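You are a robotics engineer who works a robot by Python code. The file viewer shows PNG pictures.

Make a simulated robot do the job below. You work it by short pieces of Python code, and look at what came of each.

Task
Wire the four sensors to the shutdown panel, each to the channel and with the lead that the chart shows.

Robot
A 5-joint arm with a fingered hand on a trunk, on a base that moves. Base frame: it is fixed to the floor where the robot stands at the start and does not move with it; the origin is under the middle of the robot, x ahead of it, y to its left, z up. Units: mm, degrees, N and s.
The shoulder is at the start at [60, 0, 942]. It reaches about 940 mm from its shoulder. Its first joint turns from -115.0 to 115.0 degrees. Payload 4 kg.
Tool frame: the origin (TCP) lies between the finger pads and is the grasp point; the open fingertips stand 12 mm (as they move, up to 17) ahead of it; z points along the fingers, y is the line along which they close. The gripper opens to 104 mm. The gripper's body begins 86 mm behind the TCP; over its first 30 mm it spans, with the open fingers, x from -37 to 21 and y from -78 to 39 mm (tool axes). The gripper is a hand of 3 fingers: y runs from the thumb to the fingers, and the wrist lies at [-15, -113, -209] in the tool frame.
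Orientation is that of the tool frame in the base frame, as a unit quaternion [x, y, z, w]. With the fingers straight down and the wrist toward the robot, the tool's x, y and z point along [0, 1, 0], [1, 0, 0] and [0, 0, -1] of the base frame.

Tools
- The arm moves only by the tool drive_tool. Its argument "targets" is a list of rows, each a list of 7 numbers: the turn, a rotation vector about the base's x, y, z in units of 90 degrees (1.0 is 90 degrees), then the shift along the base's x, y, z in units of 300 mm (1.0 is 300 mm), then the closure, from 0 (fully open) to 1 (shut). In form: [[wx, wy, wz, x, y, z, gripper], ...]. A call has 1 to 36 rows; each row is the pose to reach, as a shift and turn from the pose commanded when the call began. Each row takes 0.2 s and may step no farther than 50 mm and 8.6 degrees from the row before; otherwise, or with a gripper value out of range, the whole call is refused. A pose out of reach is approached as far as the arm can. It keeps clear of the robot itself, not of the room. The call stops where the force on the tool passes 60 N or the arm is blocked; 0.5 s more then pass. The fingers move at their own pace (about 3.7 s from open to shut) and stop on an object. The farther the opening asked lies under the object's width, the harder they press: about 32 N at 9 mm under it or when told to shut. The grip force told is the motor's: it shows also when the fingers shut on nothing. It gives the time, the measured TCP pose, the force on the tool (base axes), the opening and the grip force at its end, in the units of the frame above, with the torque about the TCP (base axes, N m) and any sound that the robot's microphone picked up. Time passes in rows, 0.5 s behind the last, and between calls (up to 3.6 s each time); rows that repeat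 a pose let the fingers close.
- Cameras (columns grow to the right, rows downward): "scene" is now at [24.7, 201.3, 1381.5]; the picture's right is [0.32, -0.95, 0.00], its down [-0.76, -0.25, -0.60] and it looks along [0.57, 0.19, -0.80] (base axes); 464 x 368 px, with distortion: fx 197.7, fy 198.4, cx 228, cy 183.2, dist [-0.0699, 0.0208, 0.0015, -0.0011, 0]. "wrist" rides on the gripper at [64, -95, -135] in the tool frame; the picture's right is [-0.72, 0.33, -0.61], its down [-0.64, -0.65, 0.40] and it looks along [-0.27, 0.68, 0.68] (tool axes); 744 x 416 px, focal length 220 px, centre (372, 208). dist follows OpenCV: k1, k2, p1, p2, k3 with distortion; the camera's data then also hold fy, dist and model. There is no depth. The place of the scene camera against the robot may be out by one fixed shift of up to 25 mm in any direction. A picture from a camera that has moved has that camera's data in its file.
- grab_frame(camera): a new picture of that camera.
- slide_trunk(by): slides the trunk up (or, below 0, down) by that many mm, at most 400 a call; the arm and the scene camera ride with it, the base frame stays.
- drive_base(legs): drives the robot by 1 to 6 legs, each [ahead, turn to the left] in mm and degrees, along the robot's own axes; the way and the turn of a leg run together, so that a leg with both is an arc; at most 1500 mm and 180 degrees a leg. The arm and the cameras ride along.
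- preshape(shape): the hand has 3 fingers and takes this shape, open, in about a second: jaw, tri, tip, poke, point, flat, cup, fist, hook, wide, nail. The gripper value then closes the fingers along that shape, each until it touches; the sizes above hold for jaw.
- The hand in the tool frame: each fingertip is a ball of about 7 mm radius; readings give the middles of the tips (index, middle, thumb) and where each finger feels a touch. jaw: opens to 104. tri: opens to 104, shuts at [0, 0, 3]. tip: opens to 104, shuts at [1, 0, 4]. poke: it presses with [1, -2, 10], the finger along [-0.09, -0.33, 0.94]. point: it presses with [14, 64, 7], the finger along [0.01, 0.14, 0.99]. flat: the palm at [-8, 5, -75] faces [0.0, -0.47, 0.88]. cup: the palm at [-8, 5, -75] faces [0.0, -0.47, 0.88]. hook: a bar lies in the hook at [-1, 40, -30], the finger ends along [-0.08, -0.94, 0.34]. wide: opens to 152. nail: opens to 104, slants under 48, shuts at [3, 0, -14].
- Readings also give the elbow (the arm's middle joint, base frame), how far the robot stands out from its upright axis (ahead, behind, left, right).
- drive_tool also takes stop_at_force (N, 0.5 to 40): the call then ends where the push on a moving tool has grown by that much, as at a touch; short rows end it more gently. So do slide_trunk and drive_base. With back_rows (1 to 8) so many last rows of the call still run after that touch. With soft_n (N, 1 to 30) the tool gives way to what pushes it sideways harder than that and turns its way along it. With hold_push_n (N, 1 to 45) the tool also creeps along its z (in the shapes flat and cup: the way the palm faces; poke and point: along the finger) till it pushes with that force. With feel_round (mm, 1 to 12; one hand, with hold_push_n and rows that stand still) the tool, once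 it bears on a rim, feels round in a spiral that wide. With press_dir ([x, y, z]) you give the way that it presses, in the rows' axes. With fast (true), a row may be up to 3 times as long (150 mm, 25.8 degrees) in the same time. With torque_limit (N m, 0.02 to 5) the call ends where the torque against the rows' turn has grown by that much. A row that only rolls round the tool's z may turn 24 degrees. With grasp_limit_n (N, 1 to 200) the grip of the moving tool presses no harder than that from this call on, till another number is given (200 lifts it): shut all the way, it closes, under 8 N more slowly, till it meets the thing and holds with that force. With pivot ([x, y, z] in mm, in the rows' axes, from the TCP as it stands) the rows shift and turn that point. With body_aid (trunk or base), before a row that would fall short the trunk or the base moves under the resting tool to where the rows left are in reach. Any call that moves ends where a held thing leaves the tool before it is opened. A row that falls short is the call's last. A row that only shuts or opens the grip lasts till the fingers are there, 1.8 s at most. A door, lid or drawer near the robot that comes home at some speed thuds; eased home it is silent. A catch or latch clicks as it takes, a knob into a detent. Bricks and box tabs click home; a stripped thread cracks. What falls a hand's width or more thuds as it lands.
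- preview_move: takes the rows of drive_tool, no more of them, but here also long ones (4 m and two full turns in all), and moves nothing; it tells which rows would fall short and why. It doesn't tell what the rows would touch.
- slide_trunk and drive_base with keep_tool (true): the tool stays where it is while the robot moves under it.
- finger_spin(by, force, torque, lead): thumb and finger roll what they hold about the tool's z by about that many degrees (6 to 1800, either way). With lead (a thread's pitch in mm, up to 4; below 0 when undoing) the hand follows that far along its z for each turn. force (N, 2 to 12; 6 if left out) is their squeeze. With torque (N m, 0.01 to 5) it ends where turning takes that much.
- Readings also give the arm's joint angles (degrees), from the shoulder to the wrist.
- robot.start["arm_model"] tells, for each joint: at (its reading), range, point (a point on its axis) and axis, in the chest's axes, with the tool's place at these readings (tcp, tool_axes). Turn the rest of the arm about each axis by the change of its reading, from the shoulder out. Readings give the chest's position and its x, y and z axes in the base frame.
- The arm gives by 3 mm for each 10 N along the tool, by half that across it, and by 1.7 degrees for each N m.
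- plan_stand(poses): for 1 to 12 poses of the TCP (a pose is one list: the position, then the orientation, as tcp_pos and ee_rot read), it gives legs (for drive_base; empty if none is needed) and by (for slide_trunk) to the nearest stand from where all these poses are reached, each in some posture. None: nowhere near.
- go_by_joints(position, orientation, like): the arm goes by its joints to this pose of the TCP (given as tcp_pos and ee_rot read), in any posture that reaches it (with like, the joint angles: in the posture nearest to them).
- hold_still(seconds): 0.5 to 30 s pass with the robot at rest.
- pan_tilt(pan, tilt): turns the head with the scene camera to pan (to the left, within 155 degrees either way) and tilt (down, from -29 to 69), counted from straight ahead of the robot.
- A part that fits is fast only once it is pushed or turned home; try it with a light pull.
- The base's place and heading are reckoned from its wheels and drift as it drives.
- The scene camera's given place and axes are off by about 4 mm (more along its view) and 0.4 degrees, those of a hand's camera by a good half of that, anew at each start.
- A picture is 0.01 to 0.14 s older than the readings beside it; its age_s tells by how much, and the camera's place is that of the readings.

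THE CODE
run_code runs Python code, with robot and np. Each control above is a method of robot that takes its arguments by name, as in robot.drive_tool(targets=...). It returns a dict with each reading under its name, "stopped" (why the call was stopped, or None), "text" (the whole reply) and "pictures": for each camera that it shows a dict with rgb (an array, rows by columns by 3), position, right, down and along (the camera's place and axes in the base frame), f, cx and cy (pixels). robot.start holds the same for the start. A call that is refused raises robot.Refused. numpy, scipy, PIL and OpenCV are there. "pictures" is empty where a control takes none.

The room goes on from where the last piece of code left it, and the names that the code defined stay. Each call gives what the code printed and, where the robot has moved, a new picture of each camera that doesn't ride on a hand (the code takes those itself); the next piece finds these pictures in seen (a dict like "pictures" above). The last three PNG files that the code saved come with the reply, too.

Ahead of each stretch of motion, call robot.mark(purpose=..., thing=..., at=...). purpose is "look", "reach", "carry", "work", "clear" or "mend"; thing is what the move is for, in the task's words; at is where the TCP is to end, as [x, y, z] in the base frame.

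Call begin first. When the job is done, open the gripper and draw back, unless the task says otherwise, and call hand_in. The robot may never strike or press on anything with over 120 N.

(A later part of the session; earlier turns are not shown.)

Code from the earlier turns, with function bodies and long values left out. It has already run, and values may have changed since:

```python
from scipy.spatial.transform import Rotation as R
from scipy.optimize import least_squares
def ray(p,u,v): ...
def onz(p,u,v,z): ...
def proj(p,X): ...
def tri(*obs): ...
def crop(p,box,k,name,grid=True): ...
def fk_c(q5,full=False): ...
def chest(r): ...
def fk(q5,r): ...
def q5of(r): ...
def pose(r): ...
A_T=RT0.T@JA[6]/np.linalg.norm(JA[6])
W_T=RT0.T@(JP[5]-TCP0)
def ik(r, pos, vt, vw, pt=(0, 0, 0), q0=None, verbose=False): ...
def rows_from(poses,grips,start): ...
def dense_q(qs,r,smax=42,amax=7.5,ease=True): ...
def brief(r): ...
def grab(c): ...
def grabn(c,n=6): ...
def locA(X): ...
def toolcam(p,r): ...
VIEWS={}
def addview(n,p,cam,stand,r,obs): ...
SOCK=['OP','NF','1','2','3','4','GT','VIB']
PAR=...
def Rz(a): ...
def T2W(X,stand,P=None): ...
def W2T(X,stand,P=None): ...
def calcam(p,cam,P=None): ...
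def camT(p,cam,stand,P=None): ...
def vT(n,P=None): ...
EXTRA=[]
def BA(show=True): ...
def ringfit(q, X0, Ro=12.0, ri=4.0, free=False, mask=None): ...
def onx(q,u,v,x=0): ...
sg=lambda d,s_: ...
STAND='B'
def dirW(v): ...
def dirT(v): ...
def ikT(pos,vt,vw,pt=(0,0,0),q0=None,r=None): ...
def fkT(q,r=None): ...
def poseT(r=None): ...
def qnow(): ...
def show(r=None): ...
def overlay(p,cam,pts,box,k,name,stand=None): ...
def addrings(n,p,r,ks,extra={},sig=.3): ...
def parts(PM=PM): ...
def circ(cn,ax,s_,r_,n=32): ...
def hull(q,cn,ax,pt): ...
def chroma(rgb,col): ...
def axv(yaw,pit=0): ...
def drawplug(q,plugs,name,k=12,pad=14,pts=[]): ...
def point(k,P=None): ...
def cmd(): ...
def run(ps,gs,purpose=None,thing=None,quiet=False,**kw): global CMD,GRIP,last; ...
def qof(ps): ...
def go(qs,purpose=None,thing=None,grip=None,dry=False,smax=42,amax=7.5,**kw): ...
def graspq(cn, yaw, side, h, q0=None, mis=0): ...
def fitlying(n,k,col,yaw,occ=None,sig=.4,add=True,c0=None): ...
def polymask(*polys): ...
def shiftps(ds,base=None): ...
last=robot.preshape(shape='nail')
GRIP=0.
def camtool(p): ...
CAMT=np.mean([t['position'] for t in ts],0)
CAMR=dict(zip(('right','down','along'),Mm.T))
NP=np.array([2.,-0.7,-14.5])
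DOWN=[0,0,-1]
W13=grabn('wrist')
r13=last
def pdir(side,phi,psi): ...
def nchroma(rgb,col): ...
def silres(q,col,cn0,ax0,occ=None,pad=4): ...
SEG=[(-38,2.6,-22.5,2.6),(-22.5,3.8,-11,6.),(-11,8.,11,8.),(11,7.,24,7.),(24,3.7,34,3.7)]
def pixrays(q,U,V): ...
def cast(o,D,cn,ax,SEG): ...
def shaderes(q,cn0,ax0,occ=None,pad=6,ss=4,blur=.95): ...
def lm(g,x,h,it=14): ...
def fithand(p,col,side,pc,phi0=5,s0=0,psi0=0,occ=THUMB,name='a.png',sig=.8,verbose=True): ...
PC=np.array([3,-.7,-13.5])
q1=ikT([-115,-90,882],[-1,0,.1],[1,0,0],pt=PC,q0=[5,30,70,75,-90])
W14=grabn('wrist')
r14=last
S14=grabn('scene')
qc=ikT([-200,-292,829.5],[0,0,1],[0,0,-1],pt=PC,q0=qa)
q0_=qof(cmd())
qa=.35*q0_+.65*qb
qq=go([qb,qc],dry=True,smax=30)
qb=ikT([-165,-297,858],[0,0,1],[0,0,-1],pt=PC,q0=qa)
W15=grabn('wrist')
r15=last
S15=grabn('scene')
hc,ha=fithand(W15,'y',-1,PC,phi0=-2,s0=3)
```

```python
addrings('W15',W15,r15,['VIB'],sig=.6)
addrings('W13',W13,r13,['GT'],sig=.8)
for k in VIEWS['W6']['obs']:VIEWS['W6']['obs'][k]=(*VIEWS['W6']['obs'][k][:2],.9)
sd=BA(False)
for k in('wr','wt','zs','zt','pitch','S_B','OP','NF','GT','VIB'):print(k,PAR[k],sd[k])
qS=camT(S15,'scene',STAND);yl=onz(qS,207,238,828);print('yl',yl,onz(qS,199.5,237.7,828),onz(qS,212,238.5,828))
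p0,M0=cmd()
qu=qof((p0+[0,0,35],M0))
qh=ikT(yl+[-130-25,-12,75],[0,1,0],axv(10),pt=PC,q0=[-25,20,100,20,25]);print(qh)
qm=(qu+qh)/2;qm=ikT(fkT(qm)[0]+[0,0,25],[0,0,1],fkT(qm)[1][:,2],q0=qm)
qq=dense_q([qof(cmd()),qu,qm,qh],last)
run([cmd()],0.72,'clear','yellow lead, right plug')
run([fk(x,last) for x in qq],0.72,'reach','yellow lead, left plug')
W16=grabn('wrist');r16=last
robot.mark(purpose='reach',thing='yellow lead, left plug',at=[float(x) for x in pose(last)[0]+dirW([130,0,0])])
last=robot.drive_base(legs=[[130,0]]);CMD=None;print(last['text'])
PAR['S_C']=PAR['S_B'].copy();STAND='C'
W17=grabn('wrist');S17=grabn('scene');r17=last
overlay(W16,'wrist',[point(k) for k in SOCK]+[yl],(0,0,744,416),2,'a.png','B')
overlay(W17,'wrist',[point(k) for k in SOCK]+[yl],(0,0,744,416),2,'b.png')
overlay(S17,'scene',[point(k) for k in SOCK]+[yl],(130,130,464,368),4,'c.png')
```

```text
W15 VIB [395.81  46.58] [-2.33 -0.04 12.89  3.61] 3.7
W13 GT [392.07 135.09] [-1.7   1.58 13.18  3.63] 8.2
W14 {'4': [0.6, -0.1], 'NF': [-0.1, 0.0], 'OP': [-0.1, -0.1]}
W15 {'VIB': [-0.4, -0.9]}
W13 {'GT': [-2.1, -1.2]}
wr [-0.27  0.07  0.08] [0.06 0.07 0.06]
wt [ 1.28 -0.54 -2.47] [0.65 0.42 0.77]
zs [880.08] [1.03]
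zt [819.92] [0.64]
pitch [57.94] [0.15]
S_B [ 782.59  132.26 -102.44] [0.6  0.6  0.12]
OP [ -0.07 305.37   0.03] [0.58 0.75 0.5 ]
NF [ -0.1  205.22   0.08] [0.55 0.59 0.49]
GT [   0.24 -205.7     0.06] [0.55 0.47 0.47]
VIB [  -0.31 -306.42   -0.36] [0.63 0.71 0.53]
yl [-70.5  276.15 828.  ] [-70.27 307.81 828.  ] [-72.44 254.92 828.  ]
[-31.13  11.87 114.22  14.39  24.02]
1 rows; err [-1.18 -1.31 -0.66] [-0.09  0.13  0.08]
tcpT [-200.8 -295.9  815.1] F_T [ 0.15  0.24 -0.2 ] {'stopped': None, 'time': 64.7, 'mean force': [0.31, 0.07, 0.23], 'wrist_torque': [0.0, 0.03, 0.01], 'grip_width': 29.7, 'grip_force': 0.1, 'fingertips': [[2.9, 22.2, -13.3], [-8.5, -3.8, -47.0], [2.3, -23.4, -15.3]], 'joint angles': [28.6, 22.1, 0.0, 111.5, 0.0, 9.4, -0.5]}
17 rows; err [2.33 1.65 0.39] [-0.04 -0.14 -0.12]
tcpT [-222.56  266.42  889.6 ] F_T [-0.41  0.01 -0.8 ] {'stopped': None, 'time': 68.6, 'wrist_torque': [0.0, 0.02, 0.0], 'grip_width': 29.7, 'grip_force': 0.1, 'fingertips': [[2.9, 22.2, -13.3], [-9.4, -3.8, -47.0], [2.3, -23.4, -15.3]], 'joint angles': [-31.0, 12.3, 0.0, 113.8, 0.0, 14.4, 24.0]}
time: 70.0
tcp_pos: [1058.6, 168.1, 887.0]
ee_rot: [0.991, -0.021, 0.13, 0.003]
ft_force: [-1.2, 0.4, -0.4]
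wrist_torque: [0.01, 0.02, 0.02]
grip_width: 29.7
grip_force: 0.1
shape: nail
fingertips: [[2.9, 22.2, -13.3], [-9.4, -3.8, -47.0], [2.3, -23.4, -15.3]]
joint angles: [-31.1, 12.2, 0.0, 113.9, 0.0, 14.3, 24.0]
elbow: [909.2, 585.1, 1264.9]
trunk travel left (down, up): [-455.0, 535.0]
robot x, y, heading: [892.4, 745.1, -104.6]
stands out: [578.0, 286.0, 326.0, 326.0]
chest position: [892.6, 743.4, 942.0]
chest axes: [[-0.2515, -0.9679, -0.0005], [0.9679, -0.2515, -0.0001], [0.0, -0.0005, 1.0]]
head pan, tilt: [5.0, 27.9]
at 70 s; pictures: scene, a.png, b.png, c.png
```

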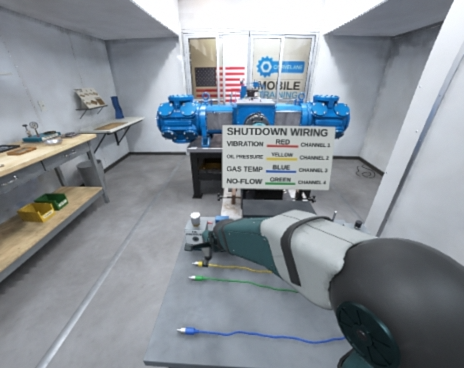

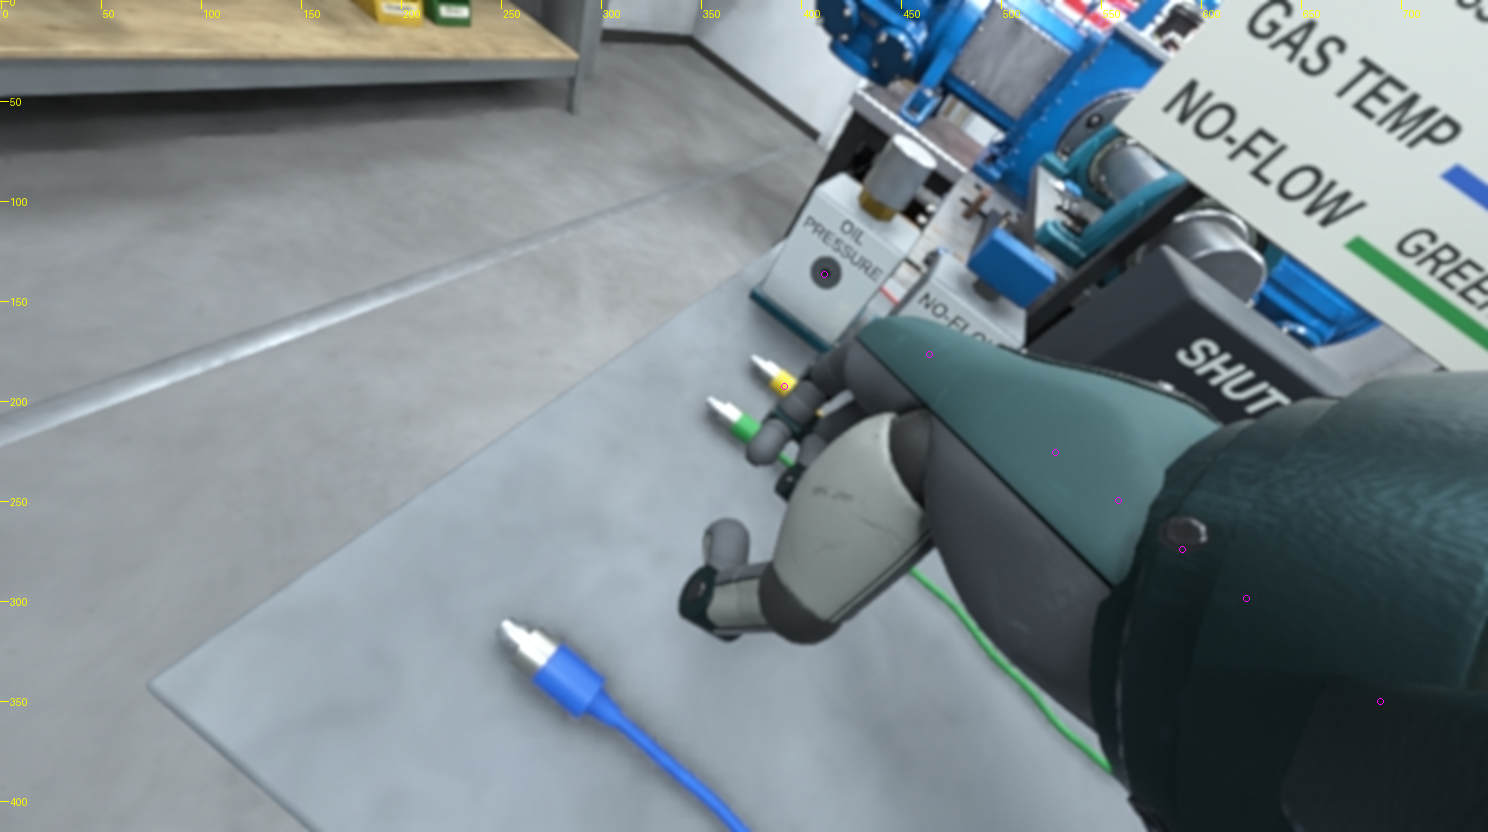

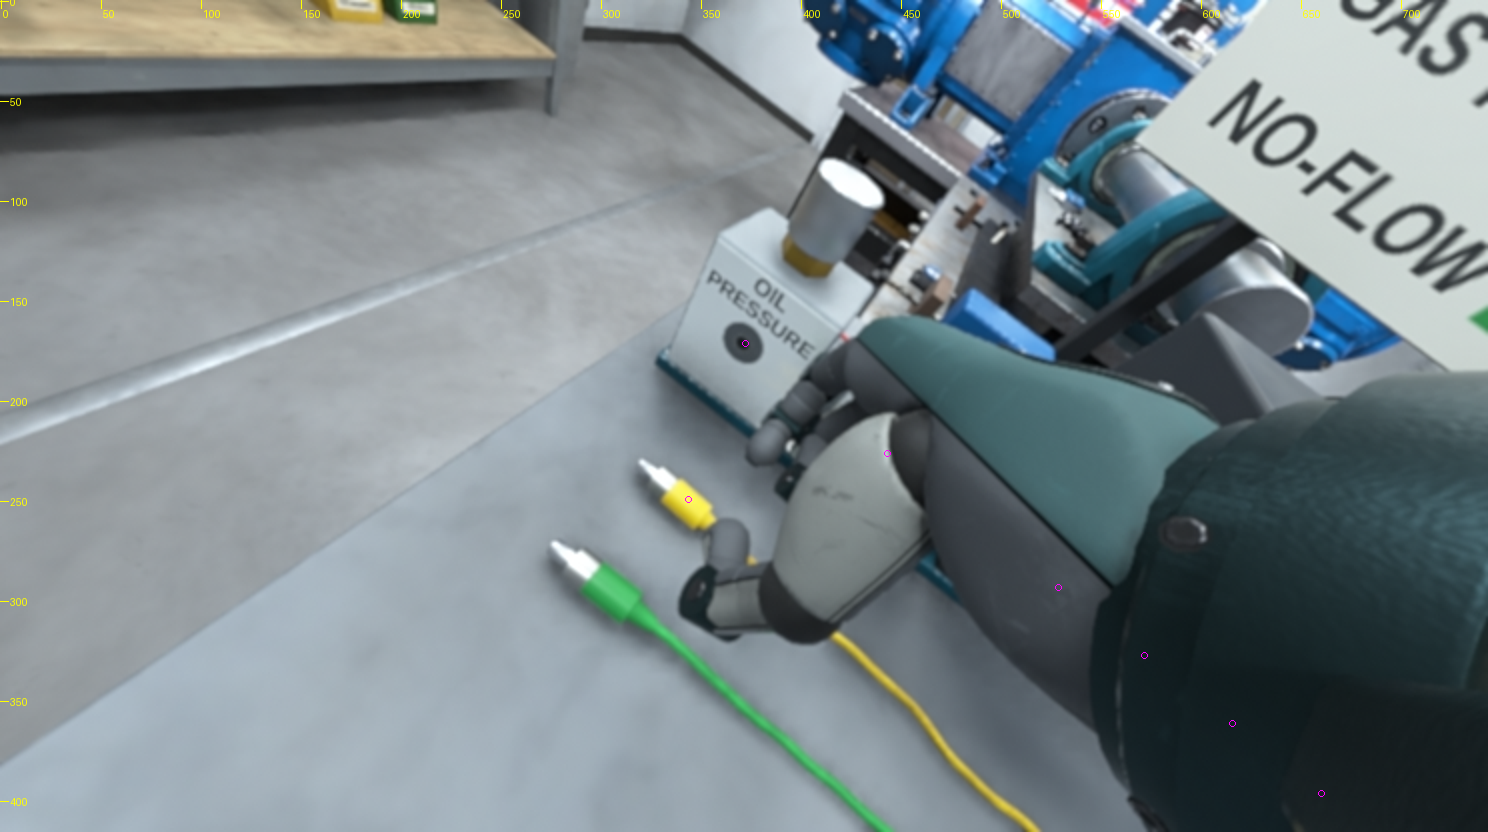

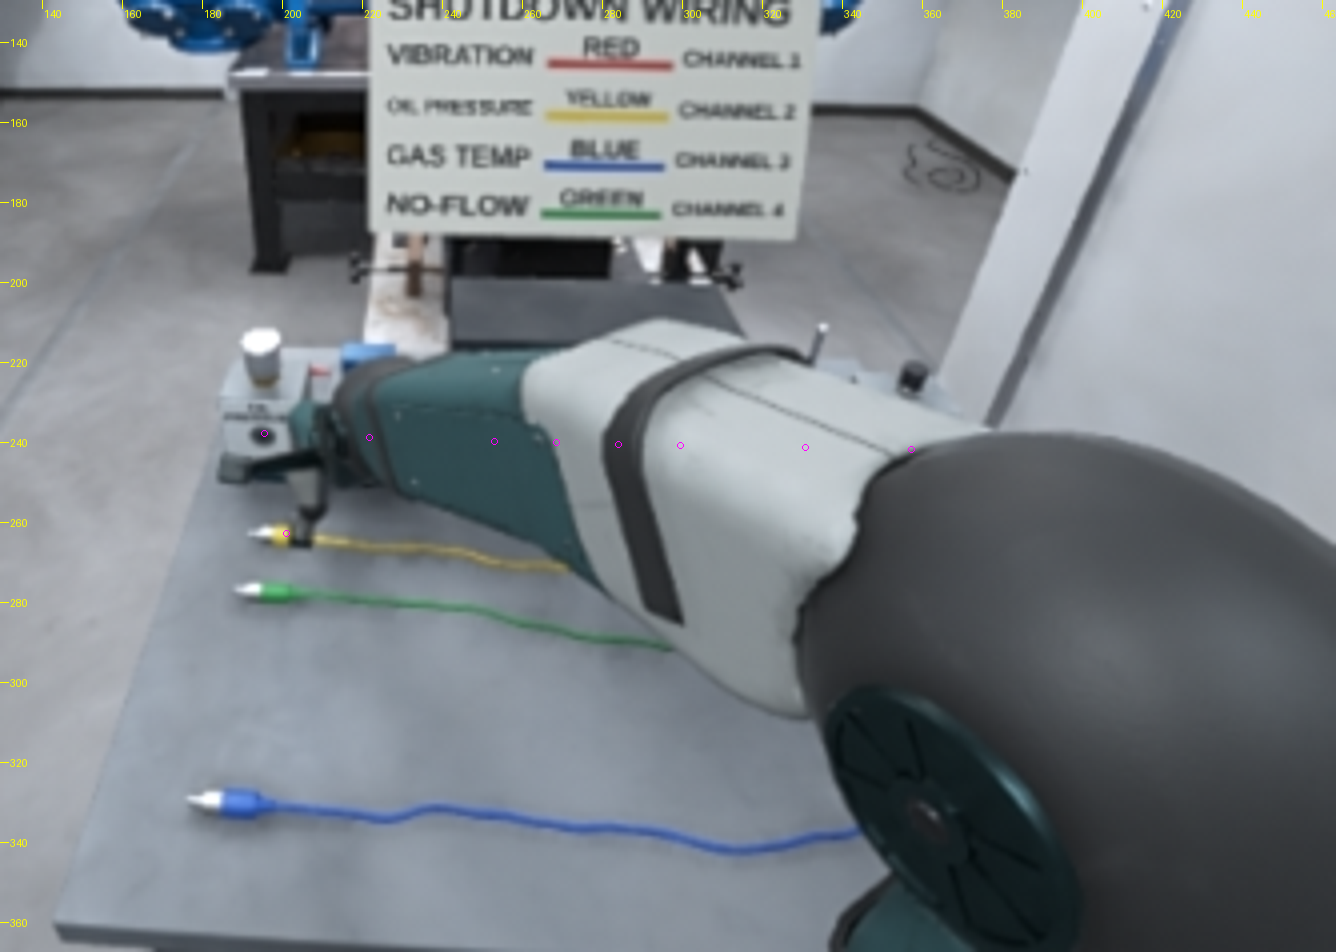

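```python
print(W16['position'],W17['position'],toolcam(W16,r16)['position'],toolcam(W17,r17)['position'])
def fitlying2(n,c0,yaw,col,occ=None,name=None,key=None,sig=.7):
    q=vT(n);c0=np.r_[c0[:2],PAR['zt'][0]+8]
    for _ in range(2):
        f=silres(q,col,c0,axv(yaw),occ,pad=7)
        o=least_squares(lambda x:f(np.r_[x[:2],c0[2]],axv(x[2])),np.r_[c0[:2],yaw],loss='soft_l1',f_scale=.3);x=o.x;c0=np.r_[x[:2],c0[2]];yaw=x[2]
    f2=shaderes(q,c0,axv(yaw),occ)
    x2,sd,c=lm(lambda x:f2(np.r_[x[:2],c0[2]],axv(x[2])),x,[.3,.3,1.])
    print(n,col,'sil',x,'shade',x2,round(c));cn=np.r_[x2[:2],c0[2]]
    if key:VIEWS[n]['obs'][key]=(*proj(q,cn)[0],sig)
    if name:drawplug(q,[(cn,axv(x2[2]))],name)
    return cn,x2[2]
OPENH=polymask([(349,268),(353,260),(363,256),(372,259),(377,270),(377,280),(385,280),(387,252),(385,242),(394,232),(384,235),(372,231),(371,220),(385,200),(400,182),(428,165),(440,155),(743,155),(743,415),(560,415),(468,275),(410,325),(385,320),(360,323),(337,310),(338,295),(349,282)])
addrings('W16',W16,r16,[],sig=.7);VIEWS['W16']['stand']='B'
uv,x,e=ringfit(vT('W16'),point('OP'),free=True);VIEWS['W16']['obs']['OP']=(*uv,.6);VIEWS['W16']['obs']['t_fl']=(73,342,2)
fitlying2('W16',point('p_bl'),90,'b',OPENH,key='p_bl',sig=1,name='b.png')
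addrings('W17',W17,r17,['OP'],sig=.7)
gl,gly=fitlying2('W17',point('p_gl'),90,'g',OPENH,key='p_gl2',name='c.png')
yl,yly=fitlying2('W17',yl,88,'y',OPENH,'a.png',key='p_yl2')
addview('S17',S17,'scene','C',r17,sg({'OP':(195,238),'p_gl2':(198.3,277.3),'p_bl':(189.3,330),'knob':(358,222),'rod':(335,211.3),'chbl':(221.5,186.5),'t_fl':(142.5,360)},.6))
addview('S15',S15,'scene','B',r15,sg({'p_yl2':(207,238),'p_gl2':(205.5,248.8),'rod':(323.2,193),'GT':(319.5,220)},.6))
EXTRA.append(lambda P:(P['S_C']-P['S_B'])/[4,4,.15])
sd=BA(False)
for k in('wr','wt','zs','zt','pitch','S_B','S_C','OP','rod','ptr','ptl','knob','p_yl2','p_gl2'):print(k,PAR[k],sd[k])
```

```text
[1120.5  384.  1035.6] [1090.3  262.3 1034.7] [  62.52  -92.72 -134.63] [  64.85  -95.39 -135.61]
W16 b sil [-290.29  270.73   89.96] shade [-290.26  270.8    89.82] 683
W17 OP [370.89 171.31] [ 1.56 -1.46 12.79  3.33] 5.5
W17 g sil [-130.75  276.44   90.52] shade [-131.07  276.47   90.65] 299
W17 y sil [-73.18 275.57  87.52] shade [-73.21 275.31  86.37] 193
W17 {'OP': [0.1, -0.1], 'p_gl2': [0.2, -0.0], 'p_yl2': [-0.1, -0.1]}
S17 {'OP': [0.1, 0.4], 'p_gl2': [-0.2, 0.4], 'p_bl': [-0.1, 0.2], 'knob': [0.0, -0.4], 'rod': [0.2, -0.2], 'chbl': [0.0, 0.6], 't_fl': [0.1, -0.3]}
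S15 {'p_yl2': [0.5, 0.2], 'p_gl2': [-0.2, -0.1], 'rod': [-0.1, -0.4], 'GT': [0.4, -0.0]}
wr [-0.28  0.11  0.12] [0.05 0.05 0.05]
wt [ 1.21 -0.43 -2.5 ] [0.55 0.39 0.66]
zs [880.48] [0.95]
zt [819.87] [0.63]
pitch [57.89] [0.14]
S_B [ 782.33  132.5  -102.49] [0.49 0.56 0.11]
S_C [ 784.39  134.49 -102.49] [0.76 1.12 0.16]
OP [ -0.09 305.02   0.23] [0.58 0.55 0.46]
rod [  30.98 -204.17  998.92] [3.52 0.99 2.36]
ptr [  -1.01 -128.55  999.83] [6.66 1.74 4.12]
ptl [ 15.15 131.4  989.29] [23.27  6.76 15.63]
knob [  35.14 -305.73  949.9 ] [4.65 1.92 3.35]
p_yl2 [-70.57 274.01] [1.34 0.99]
p_gl2 [-128.55  274.9 ] [1.13 0.91]
at 70 s; pictures: b.png, c.png, a.png
```

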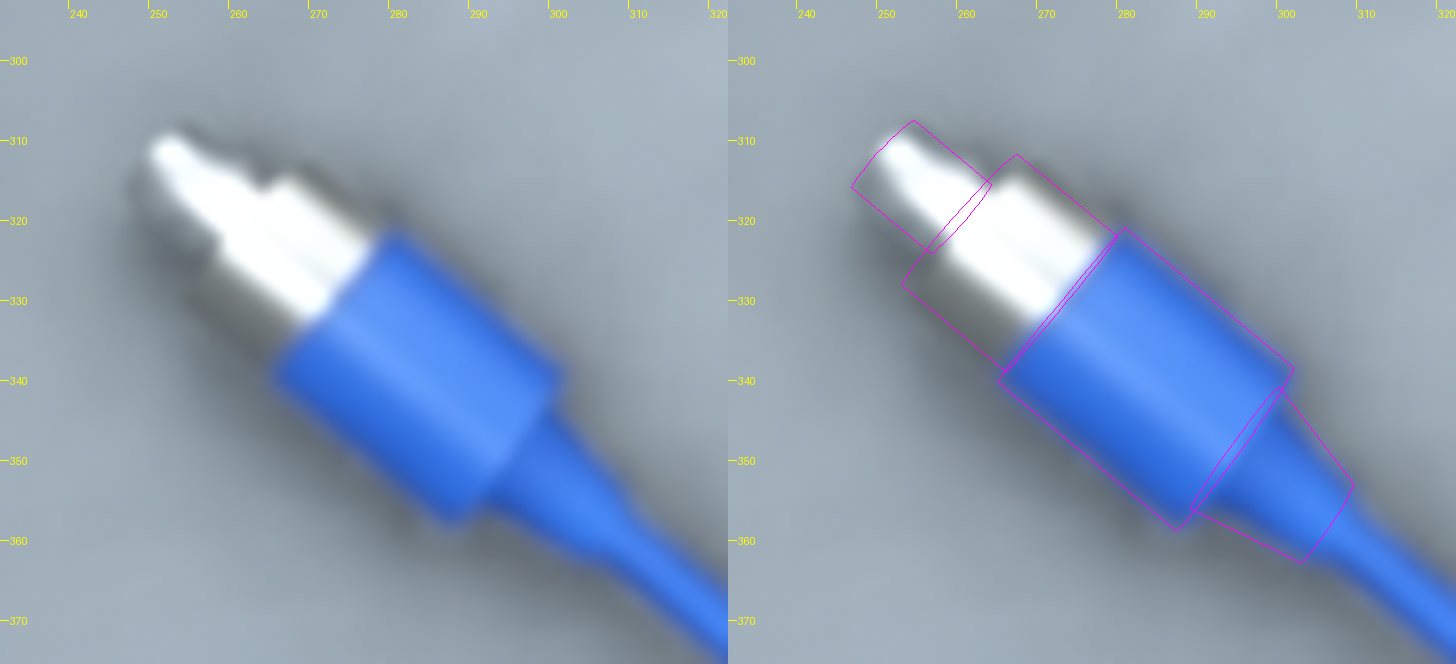

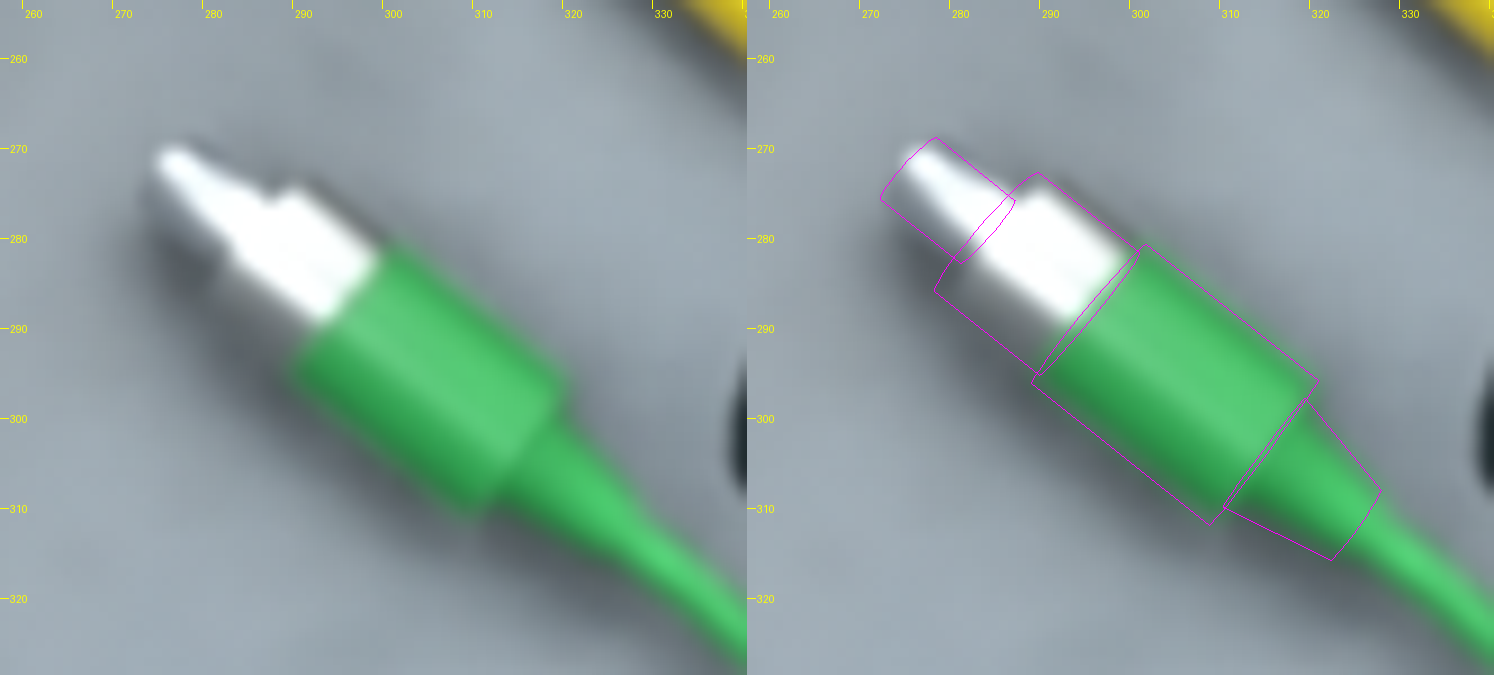

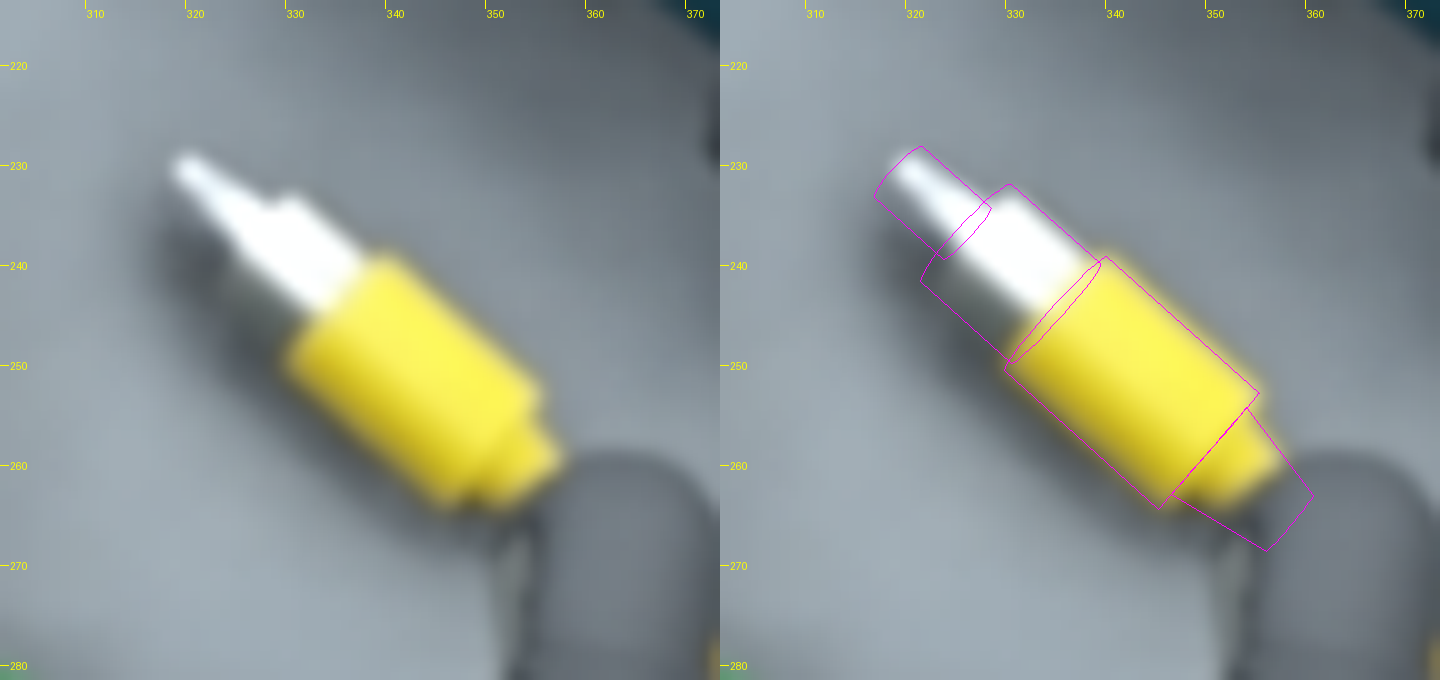

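```python
METAL=[(11,7,23,7),(23,3.7,33.5,3.7)];SEG[3:]=METAL;LT=33.5
CAMM=np.stack([CAMR[k] for k in('right','down','along')],1)
NV=[18]
def look(wprior=.35):
    global CMD
    p=grabn('wrist',5);Mc=R.from_matrix(np.stack([p['right'],p['down'],p['along']],1)).as_matrix()@CAMM.T
    es=[pose(last),(p['position']-Mc@CAMT,Mc)];ws=[.5,.5]
    if CMD is not None and wprior>0: es.append(CMD);ws=[(1-wprior)/2]*2+[wprior]
    P=np.average([e[0] for e in es],0,ws);M=R.from_matrix([e[1] for e in es]).mean(ws).as_matrix()
    CMD=(P,M);p['position']=P+M@CAMT;p['right'],p['down'],p['along']=(M@CAMM).T
    n='W%d'%NV[0];NV[0]+=1;addview(n,p,'wrist',STAND,last,{});VIEWS[n]['pose']=CMD
    return n,p
def cmdT():
    p,M=cmd();return W2T(p,STAND),Rz(PAR['S_'+STAND][2]).T@M
def pinchq(cn,yaw,mis,s_=-5,z=831.5,side=1,q0=None):
    pos=cn+s_*axv(yaw);q=ikT([pos[0],pos[1],z],[0,1,0],axv(yaw-90*side+mis),pt=NP,q0=q5of(last) if q0 is None else q0)
    return q
NP=np.array([2.6,-.7,-14.2])
n,p=look()
yl,yly=fitlying2(n,point('p_yl2'),87,'y',OPENH)
qg=pinchq(yl,87,7);qa=pinchq(yl+[-3,-2,0],87,7,z=860);print(qg,fkT(qg)[1])
go([qa,qg],'reach','yellow lead, left plug',grip=0.76,smax=25)
n,p=look();yl2,_=fitlying2(n,yl,87,'y',OPENH);P,M=cmdT();print('pinch',P+M@NP,'plug',yl2)
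drawplug(vT(n),[(yl2,axv(87))],'a.png',pts=np.array(last['fingertips'])[[0,2]]@M.T+P)
crop(p,(280,150,480,360),5,'b.png')
```

```text
W18 y sil [-70.57 273.66  87.28] shade [-70.59 273.58  86.32] 184
[-30.49  22.21 114.67   1.72  31.17] [[-0.07  1.   -0.02]
 [ 0.94  0.07  0.34]
 [ 0.34 -0.   -0.94]]
5 rows; err [-2.18 -0.2   0.63] [-0.16  0.06  0.12]
tcpT [-72.51 270.84 817.9 ] F_T [-0.4 -0.5  0.4] {'stopped': None, 'time': 71.4, 'wrist_torque': [0.01, -0.01, 0.03], 'grip_width': 25.2, 'grip_force': 0.0, 'fingertips': [[1.8, 19.4, -13.6], [-9.4, -3.8, -47.0], [1.7, -20.2, -14.8]], 'joint angles': [-30.6, 21.9, 0.0, 114.7, 0.0, 2.2, 31.1]}
W19 y sil [-71.04 274.14  87.88] shade [-71.48 274.18  87.19] 572
pinch [-72.85 268.47 832.26] plug [-71.48 274.18 827.87]
at 71 s; pictures: scene, a.png, b.png
```

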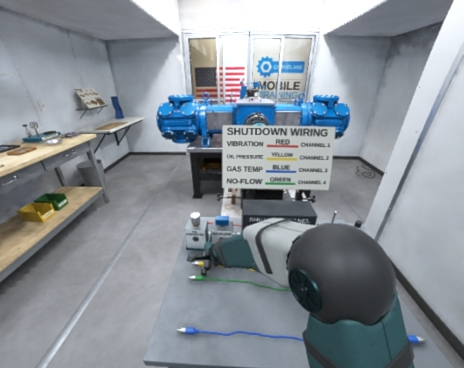

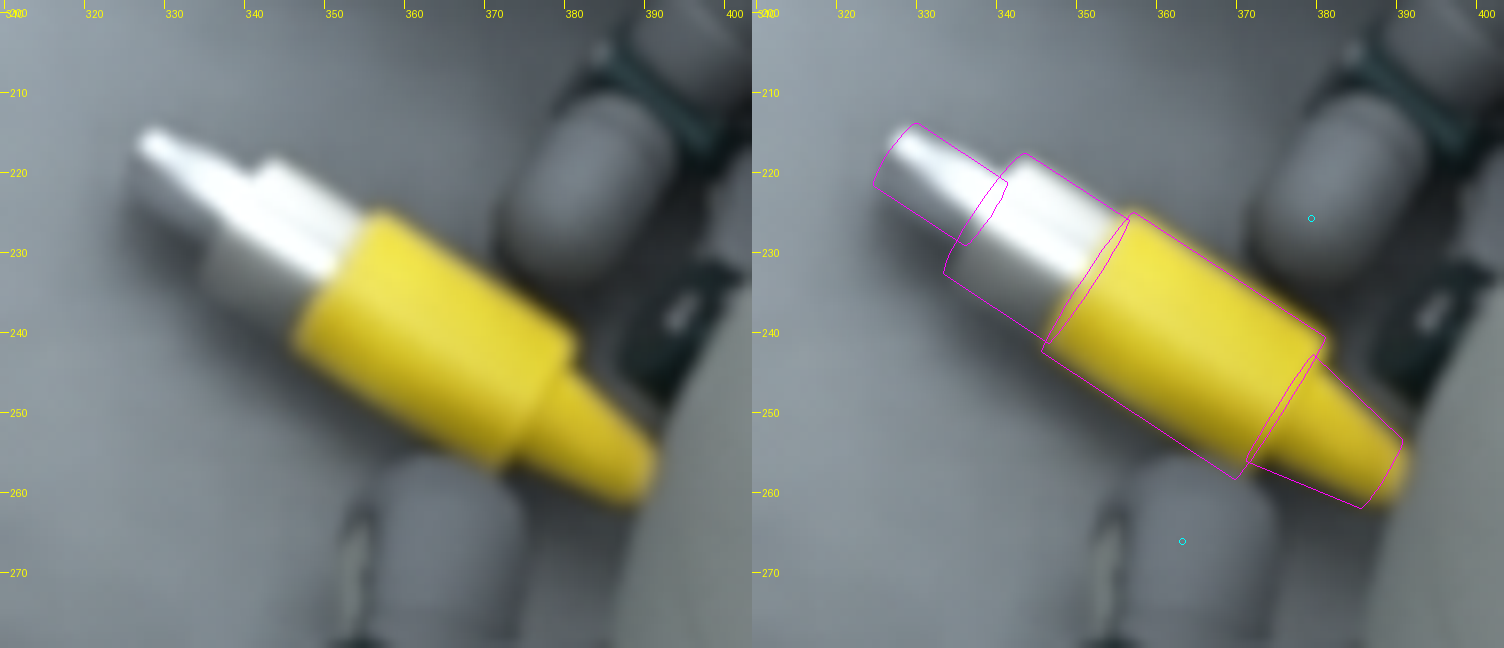

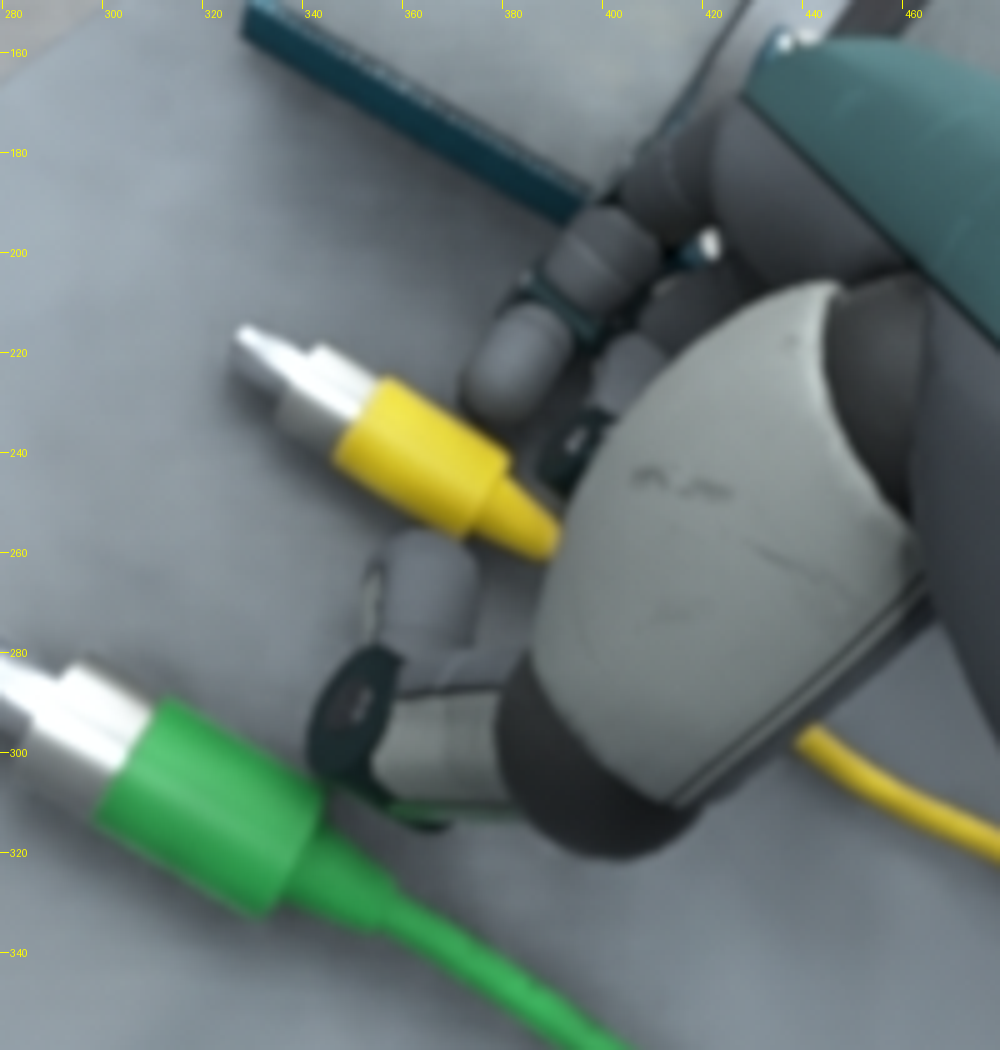

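```python
def pinch(d=(0,0,0),n=5):
    run(shiftps([d]*(n+2)),[GRIP]*n+[1.0]*2,hold_push_n=3,press_dir=DOWN,grasp_limit_n=5)
THUMB=polymask([(353,256),(357,248.5),(366,245),(374,247),(379,255),(380,270),(385,275),(385,320),(340,300),(345,270)],[(394,246),(387,275),(420,275),(430,205),(405,225)])
pinch([1,1,-1.5])
n,p=look();fithand(p,'y',1,PC,phi0=20,s0=-4,occ=THUMB,name='b.png')
if 7<last['grip_width']<16:
    run(shiftps([[0,0,1],[0,0,6],[0,0,14],[0,0,22],[0,0,30]]),1.0,'carry','yellow lead, left plug',grasp_limit_n=16)
    n,p=look();hc,ha=fithand(p,'y',1,PC,phi0=3,s0=-2,occ=THUMB)
```

```text
7 rows; err [-0.67 -1.05 -3.13] [-0.   -0.12  0.09]
tcpT [-72.   270.85 813.4 ] F_T [0.08 0.12 3.  ] {'stopped': None, 'time': 73.9, 'mean force': [-0.06, -0.19, 2.26], 'wrist_torque': [-0.03, 0.01, -0.02], 'grip_width': 9.9, 'grip_force': 5.1, 'fingertips': [[2.8, 11.0, -12.9], [-7.5, -4.0, -52.4], [1.8, -14.1, -15.4]], 'touch': [[2.4, 9.3, -12.1], None, [2.1, -9.2, -15.4]], 'joint angles': [-30.6, 22.6, 0.0, 114.7, 0.0, 1.4, 31.0]}
in hand: centre [  7.47  -1.57 -12.27] phi,psi [19.81  4.2 ] sd [0.11 0.18 0.22 0.49 0.39] pinch at s -4.5 tip [39.37  0.92 -0.77] cost 541
5 rows; err [ 1.03  0.27 -0.9 ] [-0.07  0.09 -0.09]
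tcpT [-71.16 271.24 842.7 ] F_T [0.35 0.28 0.4 ] {'stopped': None, 'time': 75.4, 'wrist_torque': [0.02, -0.01, -0.05], 'grip_width': 8.9, 'grip_force': 7.7, 'fingertips': [[2.8, 11.0, -12.9], [-7.2, -2.2, -58.0], [3.4, -14.0, -15.6]], 'touch': [[3.2, 6.9, -12.9], None, [2.5, -7.7, -15.1]], 'joint angles': [-30.6, 19.5, 0.0, 113.6, 0.0, 5.7, 31.1]}
in hand: centre [  7.5   -0.91 -11.62] phi,psi [19.78  3.37] sd [0.11 0.19 0.23 0.52 0.41] pinch at s -4.8 tip [39.44  1.08 -0.14] cost 534
at 75 s; pictures: scene, b.png, a.png
```

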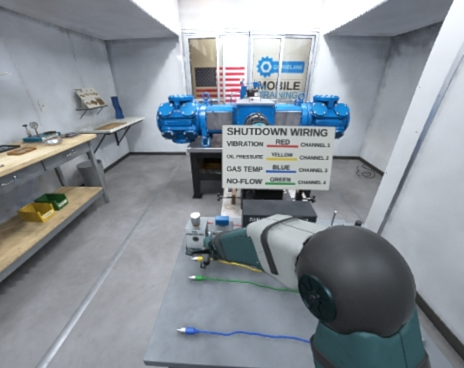

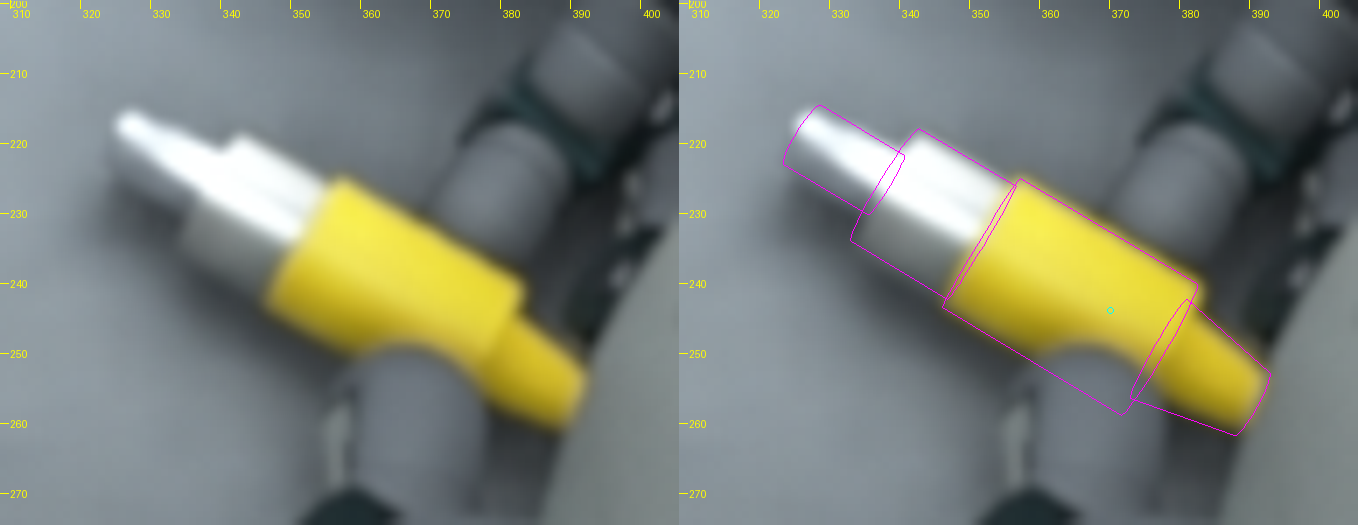

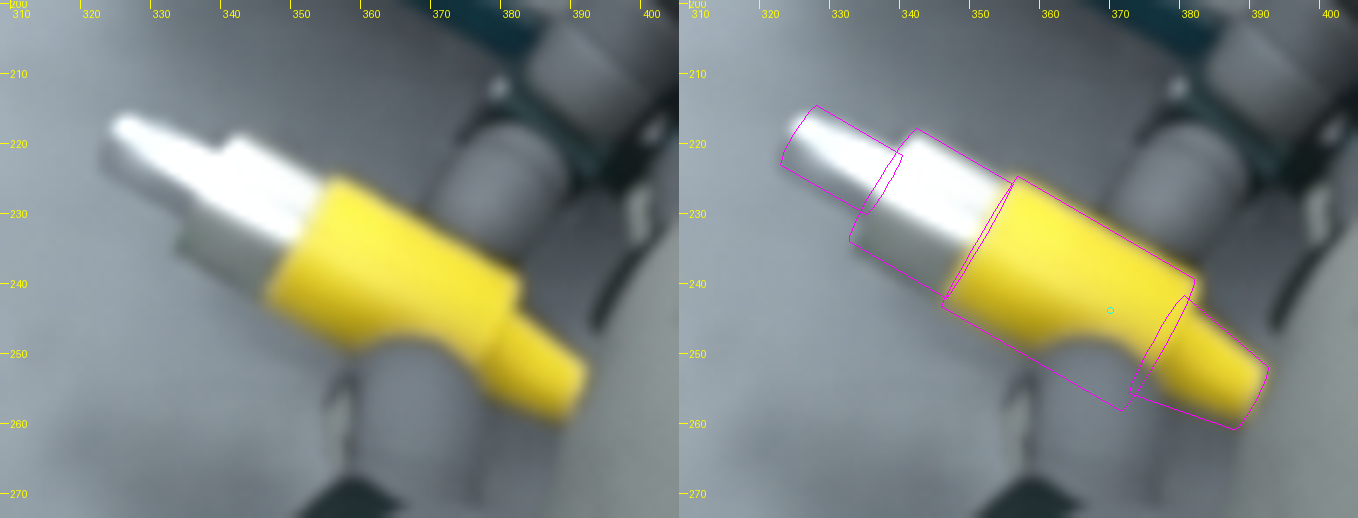

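```python
HS={'itip':(3,11,-13,7),'idip':(4,29,-21,8),'ipip':(7,41,-38,10),'iprox':(10,35,-55,11),'ikn':(12,27,-73,12),
'mtip':(-8,-3,-55,8),'mdip':(-9,8,-40,8),'mpip':(-11,30,-38,10),'mkn':(-14,27,-75,12),
'ttip':(2,-14,-15,8),'tip_':(1,-36,-24,11),'tmcp':(0,-40,-55,13),'tmeta':(-2,-33,-80,19),'tbase':(-6,-28,-108,22),
'cam':(67,-102,-143,20),'brk':(40,-92,-155,13)}
for i,t in enumerate(np.linspace(0,1,4)):
    for j,x in enumerate((-23,-8,7)):HS[f'palm{i}{j}']=(x,25-65*t,-92-36*t,14)
e1=np.array([1.,0,0]);e2=np.cross(A_T,e1)
for i,t in enumerate((45,70,92)):
    for j,th in enumerate(np.linspace(0,2*np.pi,12,endpoint=False)):HS[f'wr{i}_{j}']=(*(W_T+A_T*t+32*(np.cos(th)*e1+np.sin(th)*e2)),12)
HS['wrist']=(*W_T,52)
HN=list(HS);HA=np.array([HS[k] for k in HN],float)
BOX={'table':(-362,182,-372,372,780,820),'panel':(0,110,-130,130,820,1000),'sOP':(0,66,263,347,820,924),'sNF':(0,66,163,247,820,924),'sGT':(0,66,-247,-163,820,924),'sVIB':(0,66,-348,-264,820,924),
'cyl':(17,49,289,321,920,975),'nfbox':(18,46,180,230,920,960),'rod':(28,34,-208,-202,920,1001),'knob':(24,44,-316,-296,920,951)}
for i in range(6):BOX[f'chart{i}']=(122+i*9.5,145+i*9.5,-212,212,1027+i*40,1067+i*40)
def clearance(q,r=None,skip=()):
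    r=r or last;p,M=fkT(q,r);pts=HA[:,:3]@M.T+p;rad=HA[:,3];names=HN
    c,C=chest(r);jp=fk_c(q,True)[2];el,wr=[W2T(c+C@jp[i],STAND) for i in(2,3)]
    pts=np.r_[pts,[wr+(el-wr)*t for t in np.linspace(.1,1,8)]];rad=np.r_[rad,[52]*8];names=HN+['fore']*8
    best=[]
    for k,b in BOX.items():
        if k in skip: continue
        b=np.array(b).reshape(3,2);d=np.linalg.norm(np.maximum(0,np.maximum(b[:,0]-pts,pts-b[:,1])),axis=1)-rad;i=d.argmin();best.append((round(d[i],1),k,names[i]))
    return sorted(best)[:3]
def check(qs,**kw):
    qq=dense_q([qof(cmd())]+list(qs),last,**kw)
    for x in qq:
        p,M=fkT(x);print(np.round(x),np.round(p+M@PC),[(float(a),b,c) for a,b,c in clearance(x)[:2]])
def insq(sock,d,hc,ha,off=(0,0,0),q0=None):
    return ikT(point(sock)+[-d,0,0]+np.array(off),ha,[1,0,0],pt=hc+LT*ha,q0=[0,35,70,60,90] if q0 is None else q0)
q1=insq('OP',25,hc,ha);check([q1]);print(clearance(insq('OP',-10.5,hc,ha)))
```

```text
[-31.  19. 113.   7.  35.] [-72. 272. 857.] [(19.9, 'sOP', 'ipip'), (26.5, 'sNF', 'ipip')]
[-31.  20. 112.   9.  42.] [-73. 277. 860.] [(19.3, 'sOP', 'ipip'), (26.0, 'sNF', 'ipip')]
[-31.  20. 111.  11.  50.] [-72. 282. 862.] [(19.1, 'sOP', 'ipip'), (25.8, 'sNF', 'ipip')]
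[-32.  20. 110.  13.  57.] [-72. 287. 864.] [(19.4, 'sOP', 'ipip'), (25.2, 'sNF', 'iprox')]
[-32.  20. 109.  15.  64.] [-71. 291. 866.] [(20.2, 'sOP', 'ipip'), (25.0, 'sNF', 'iprox')]
[-32.  21. 108.  18.  72.] [-70. 295. 868.] [(21.5, 'sOP', 'ipip'), (25.4, 'sNF', 'iprox')]
[-33.  21. 107.  20.  79.] [-69. 298. 870.] [(23.4, 'sOP', 'ipip'), (26.5, 'sNF', 'iprox')]
[-33.  21. 106.  22.  87.] [-68. 300. 872.] [(25.9, 'sOP', 'ipip'), (28.4, 'sNF', 'iprox')]
[-33.  21. 105.  24.  94.] [-67. 302. 874.] [(29.0, 'sOP', 'ipip'), (31.0, 'sNF', 'iprox')]
[-34.  22. 104.  26. 102.] [-66. 304. 876.] [(32.7, 'sOP', 'ipip'), (34.4, 'sNF', 'iprox')]
[-34.  22. 103.  28. 109.] [-65. 305. 877.] [(34.7, 'table', 'idip'), (37.0, 'sOP', 'ipip')]
[-34.  22. 102.  31. 117.] [-64. 305. 878.] [(34.5, 'table', 'idip'), (41.9, 'sOP', 'ipip')]
[-35.  23. 101.  33. 124.] [-63. 305. 879.] [(34.4, 'table', 'idip'), (47.3, 'sOP', 'ipip')]
[-35.  23. 100.  35. 132.] [-63. 305. 880.] [(34.2, 'table', 'ipip'), (53.2, 'sOP', 'ipip')]
[-35.  23. 100.  36. 135.] [-63. 305. 880.] [(34.1, 'table', 'ipip'), (55.3, 'sOP', 'idip')]
[(np.float64(19.8), 'sOP', 'idip'), (np.float64(22.2), 'sNF', 'ipip'), (np.float64(34.8), 'table', 'ipip')]
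at 75 s; pictures: none, as the robot has not moved
```

```python
go([q1],'carry','yellow lead to the oil pressure sensor')
n,p=look();hc,ha=fithand(p,'y',1,PC,phi0=20,s0=-4.5,psi0=3,occ=THUMB)
def ringpts(X,rs=(12.7,4.4),n=24):
    th=np.linspace(0,2*np.pi,n,endpoint=False);return np.concatenate([X+np.stack([0*th,np.cos(th),np.sin(th)],1)*r_ for r_ in rs])
P,M=cmdT();print('tip',P+M@(hc+LT*ha),'axis',M@ha*57.3,'sock',point('OP'))
drawplug(vT(n),[(P+M@hc,M@ha)],'b.png',pts=ringpts(point('OP'),n=8))
S=grabn('scene');crop(S,(140,190,464,368),4,'c.png')
```

```text
15 rows; err [ 0.03 -0.   -1.91] [-0.11  0.15 -0.21]
tcpT [-61.62 314.63 869.3 ] F_T [ 0.55 -0.18  0.1 ] {'stopped': None, 'time': 78.8, 'wrist_torque': [0.03, 0.04, 0.0], 'grip_width': 8.9, 'grip_force': 7.2, 'fingertips': [[2.8, 11.0, -12.9], [-7.2, -2.2, -58.0], [3.4, -14.0, -15.6]], 'touch': [[3.6, 6.6, -13.2], None, [3.9, -8.1, -15.2]], 'joint angles': [-35.3, 23.3, 0.0, 99.8, 0.0, 35.8, 134.8]}
in hand: centre [  7.85  -0.64 -11.8 ] phi,psi [20.72  0.53] sd [0.08 0.14 0.19 0.41 0.3 ] pinch at s -5.1 tip [39.65 -0.32  0.23] cost 990
tip [-24.53 305.34 880.62] axis [57.23  2.38  1.41] sock [ -0.09 305.02 880.71]
at 79 s; pictures: scene, a.png, b.png, c.png
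```

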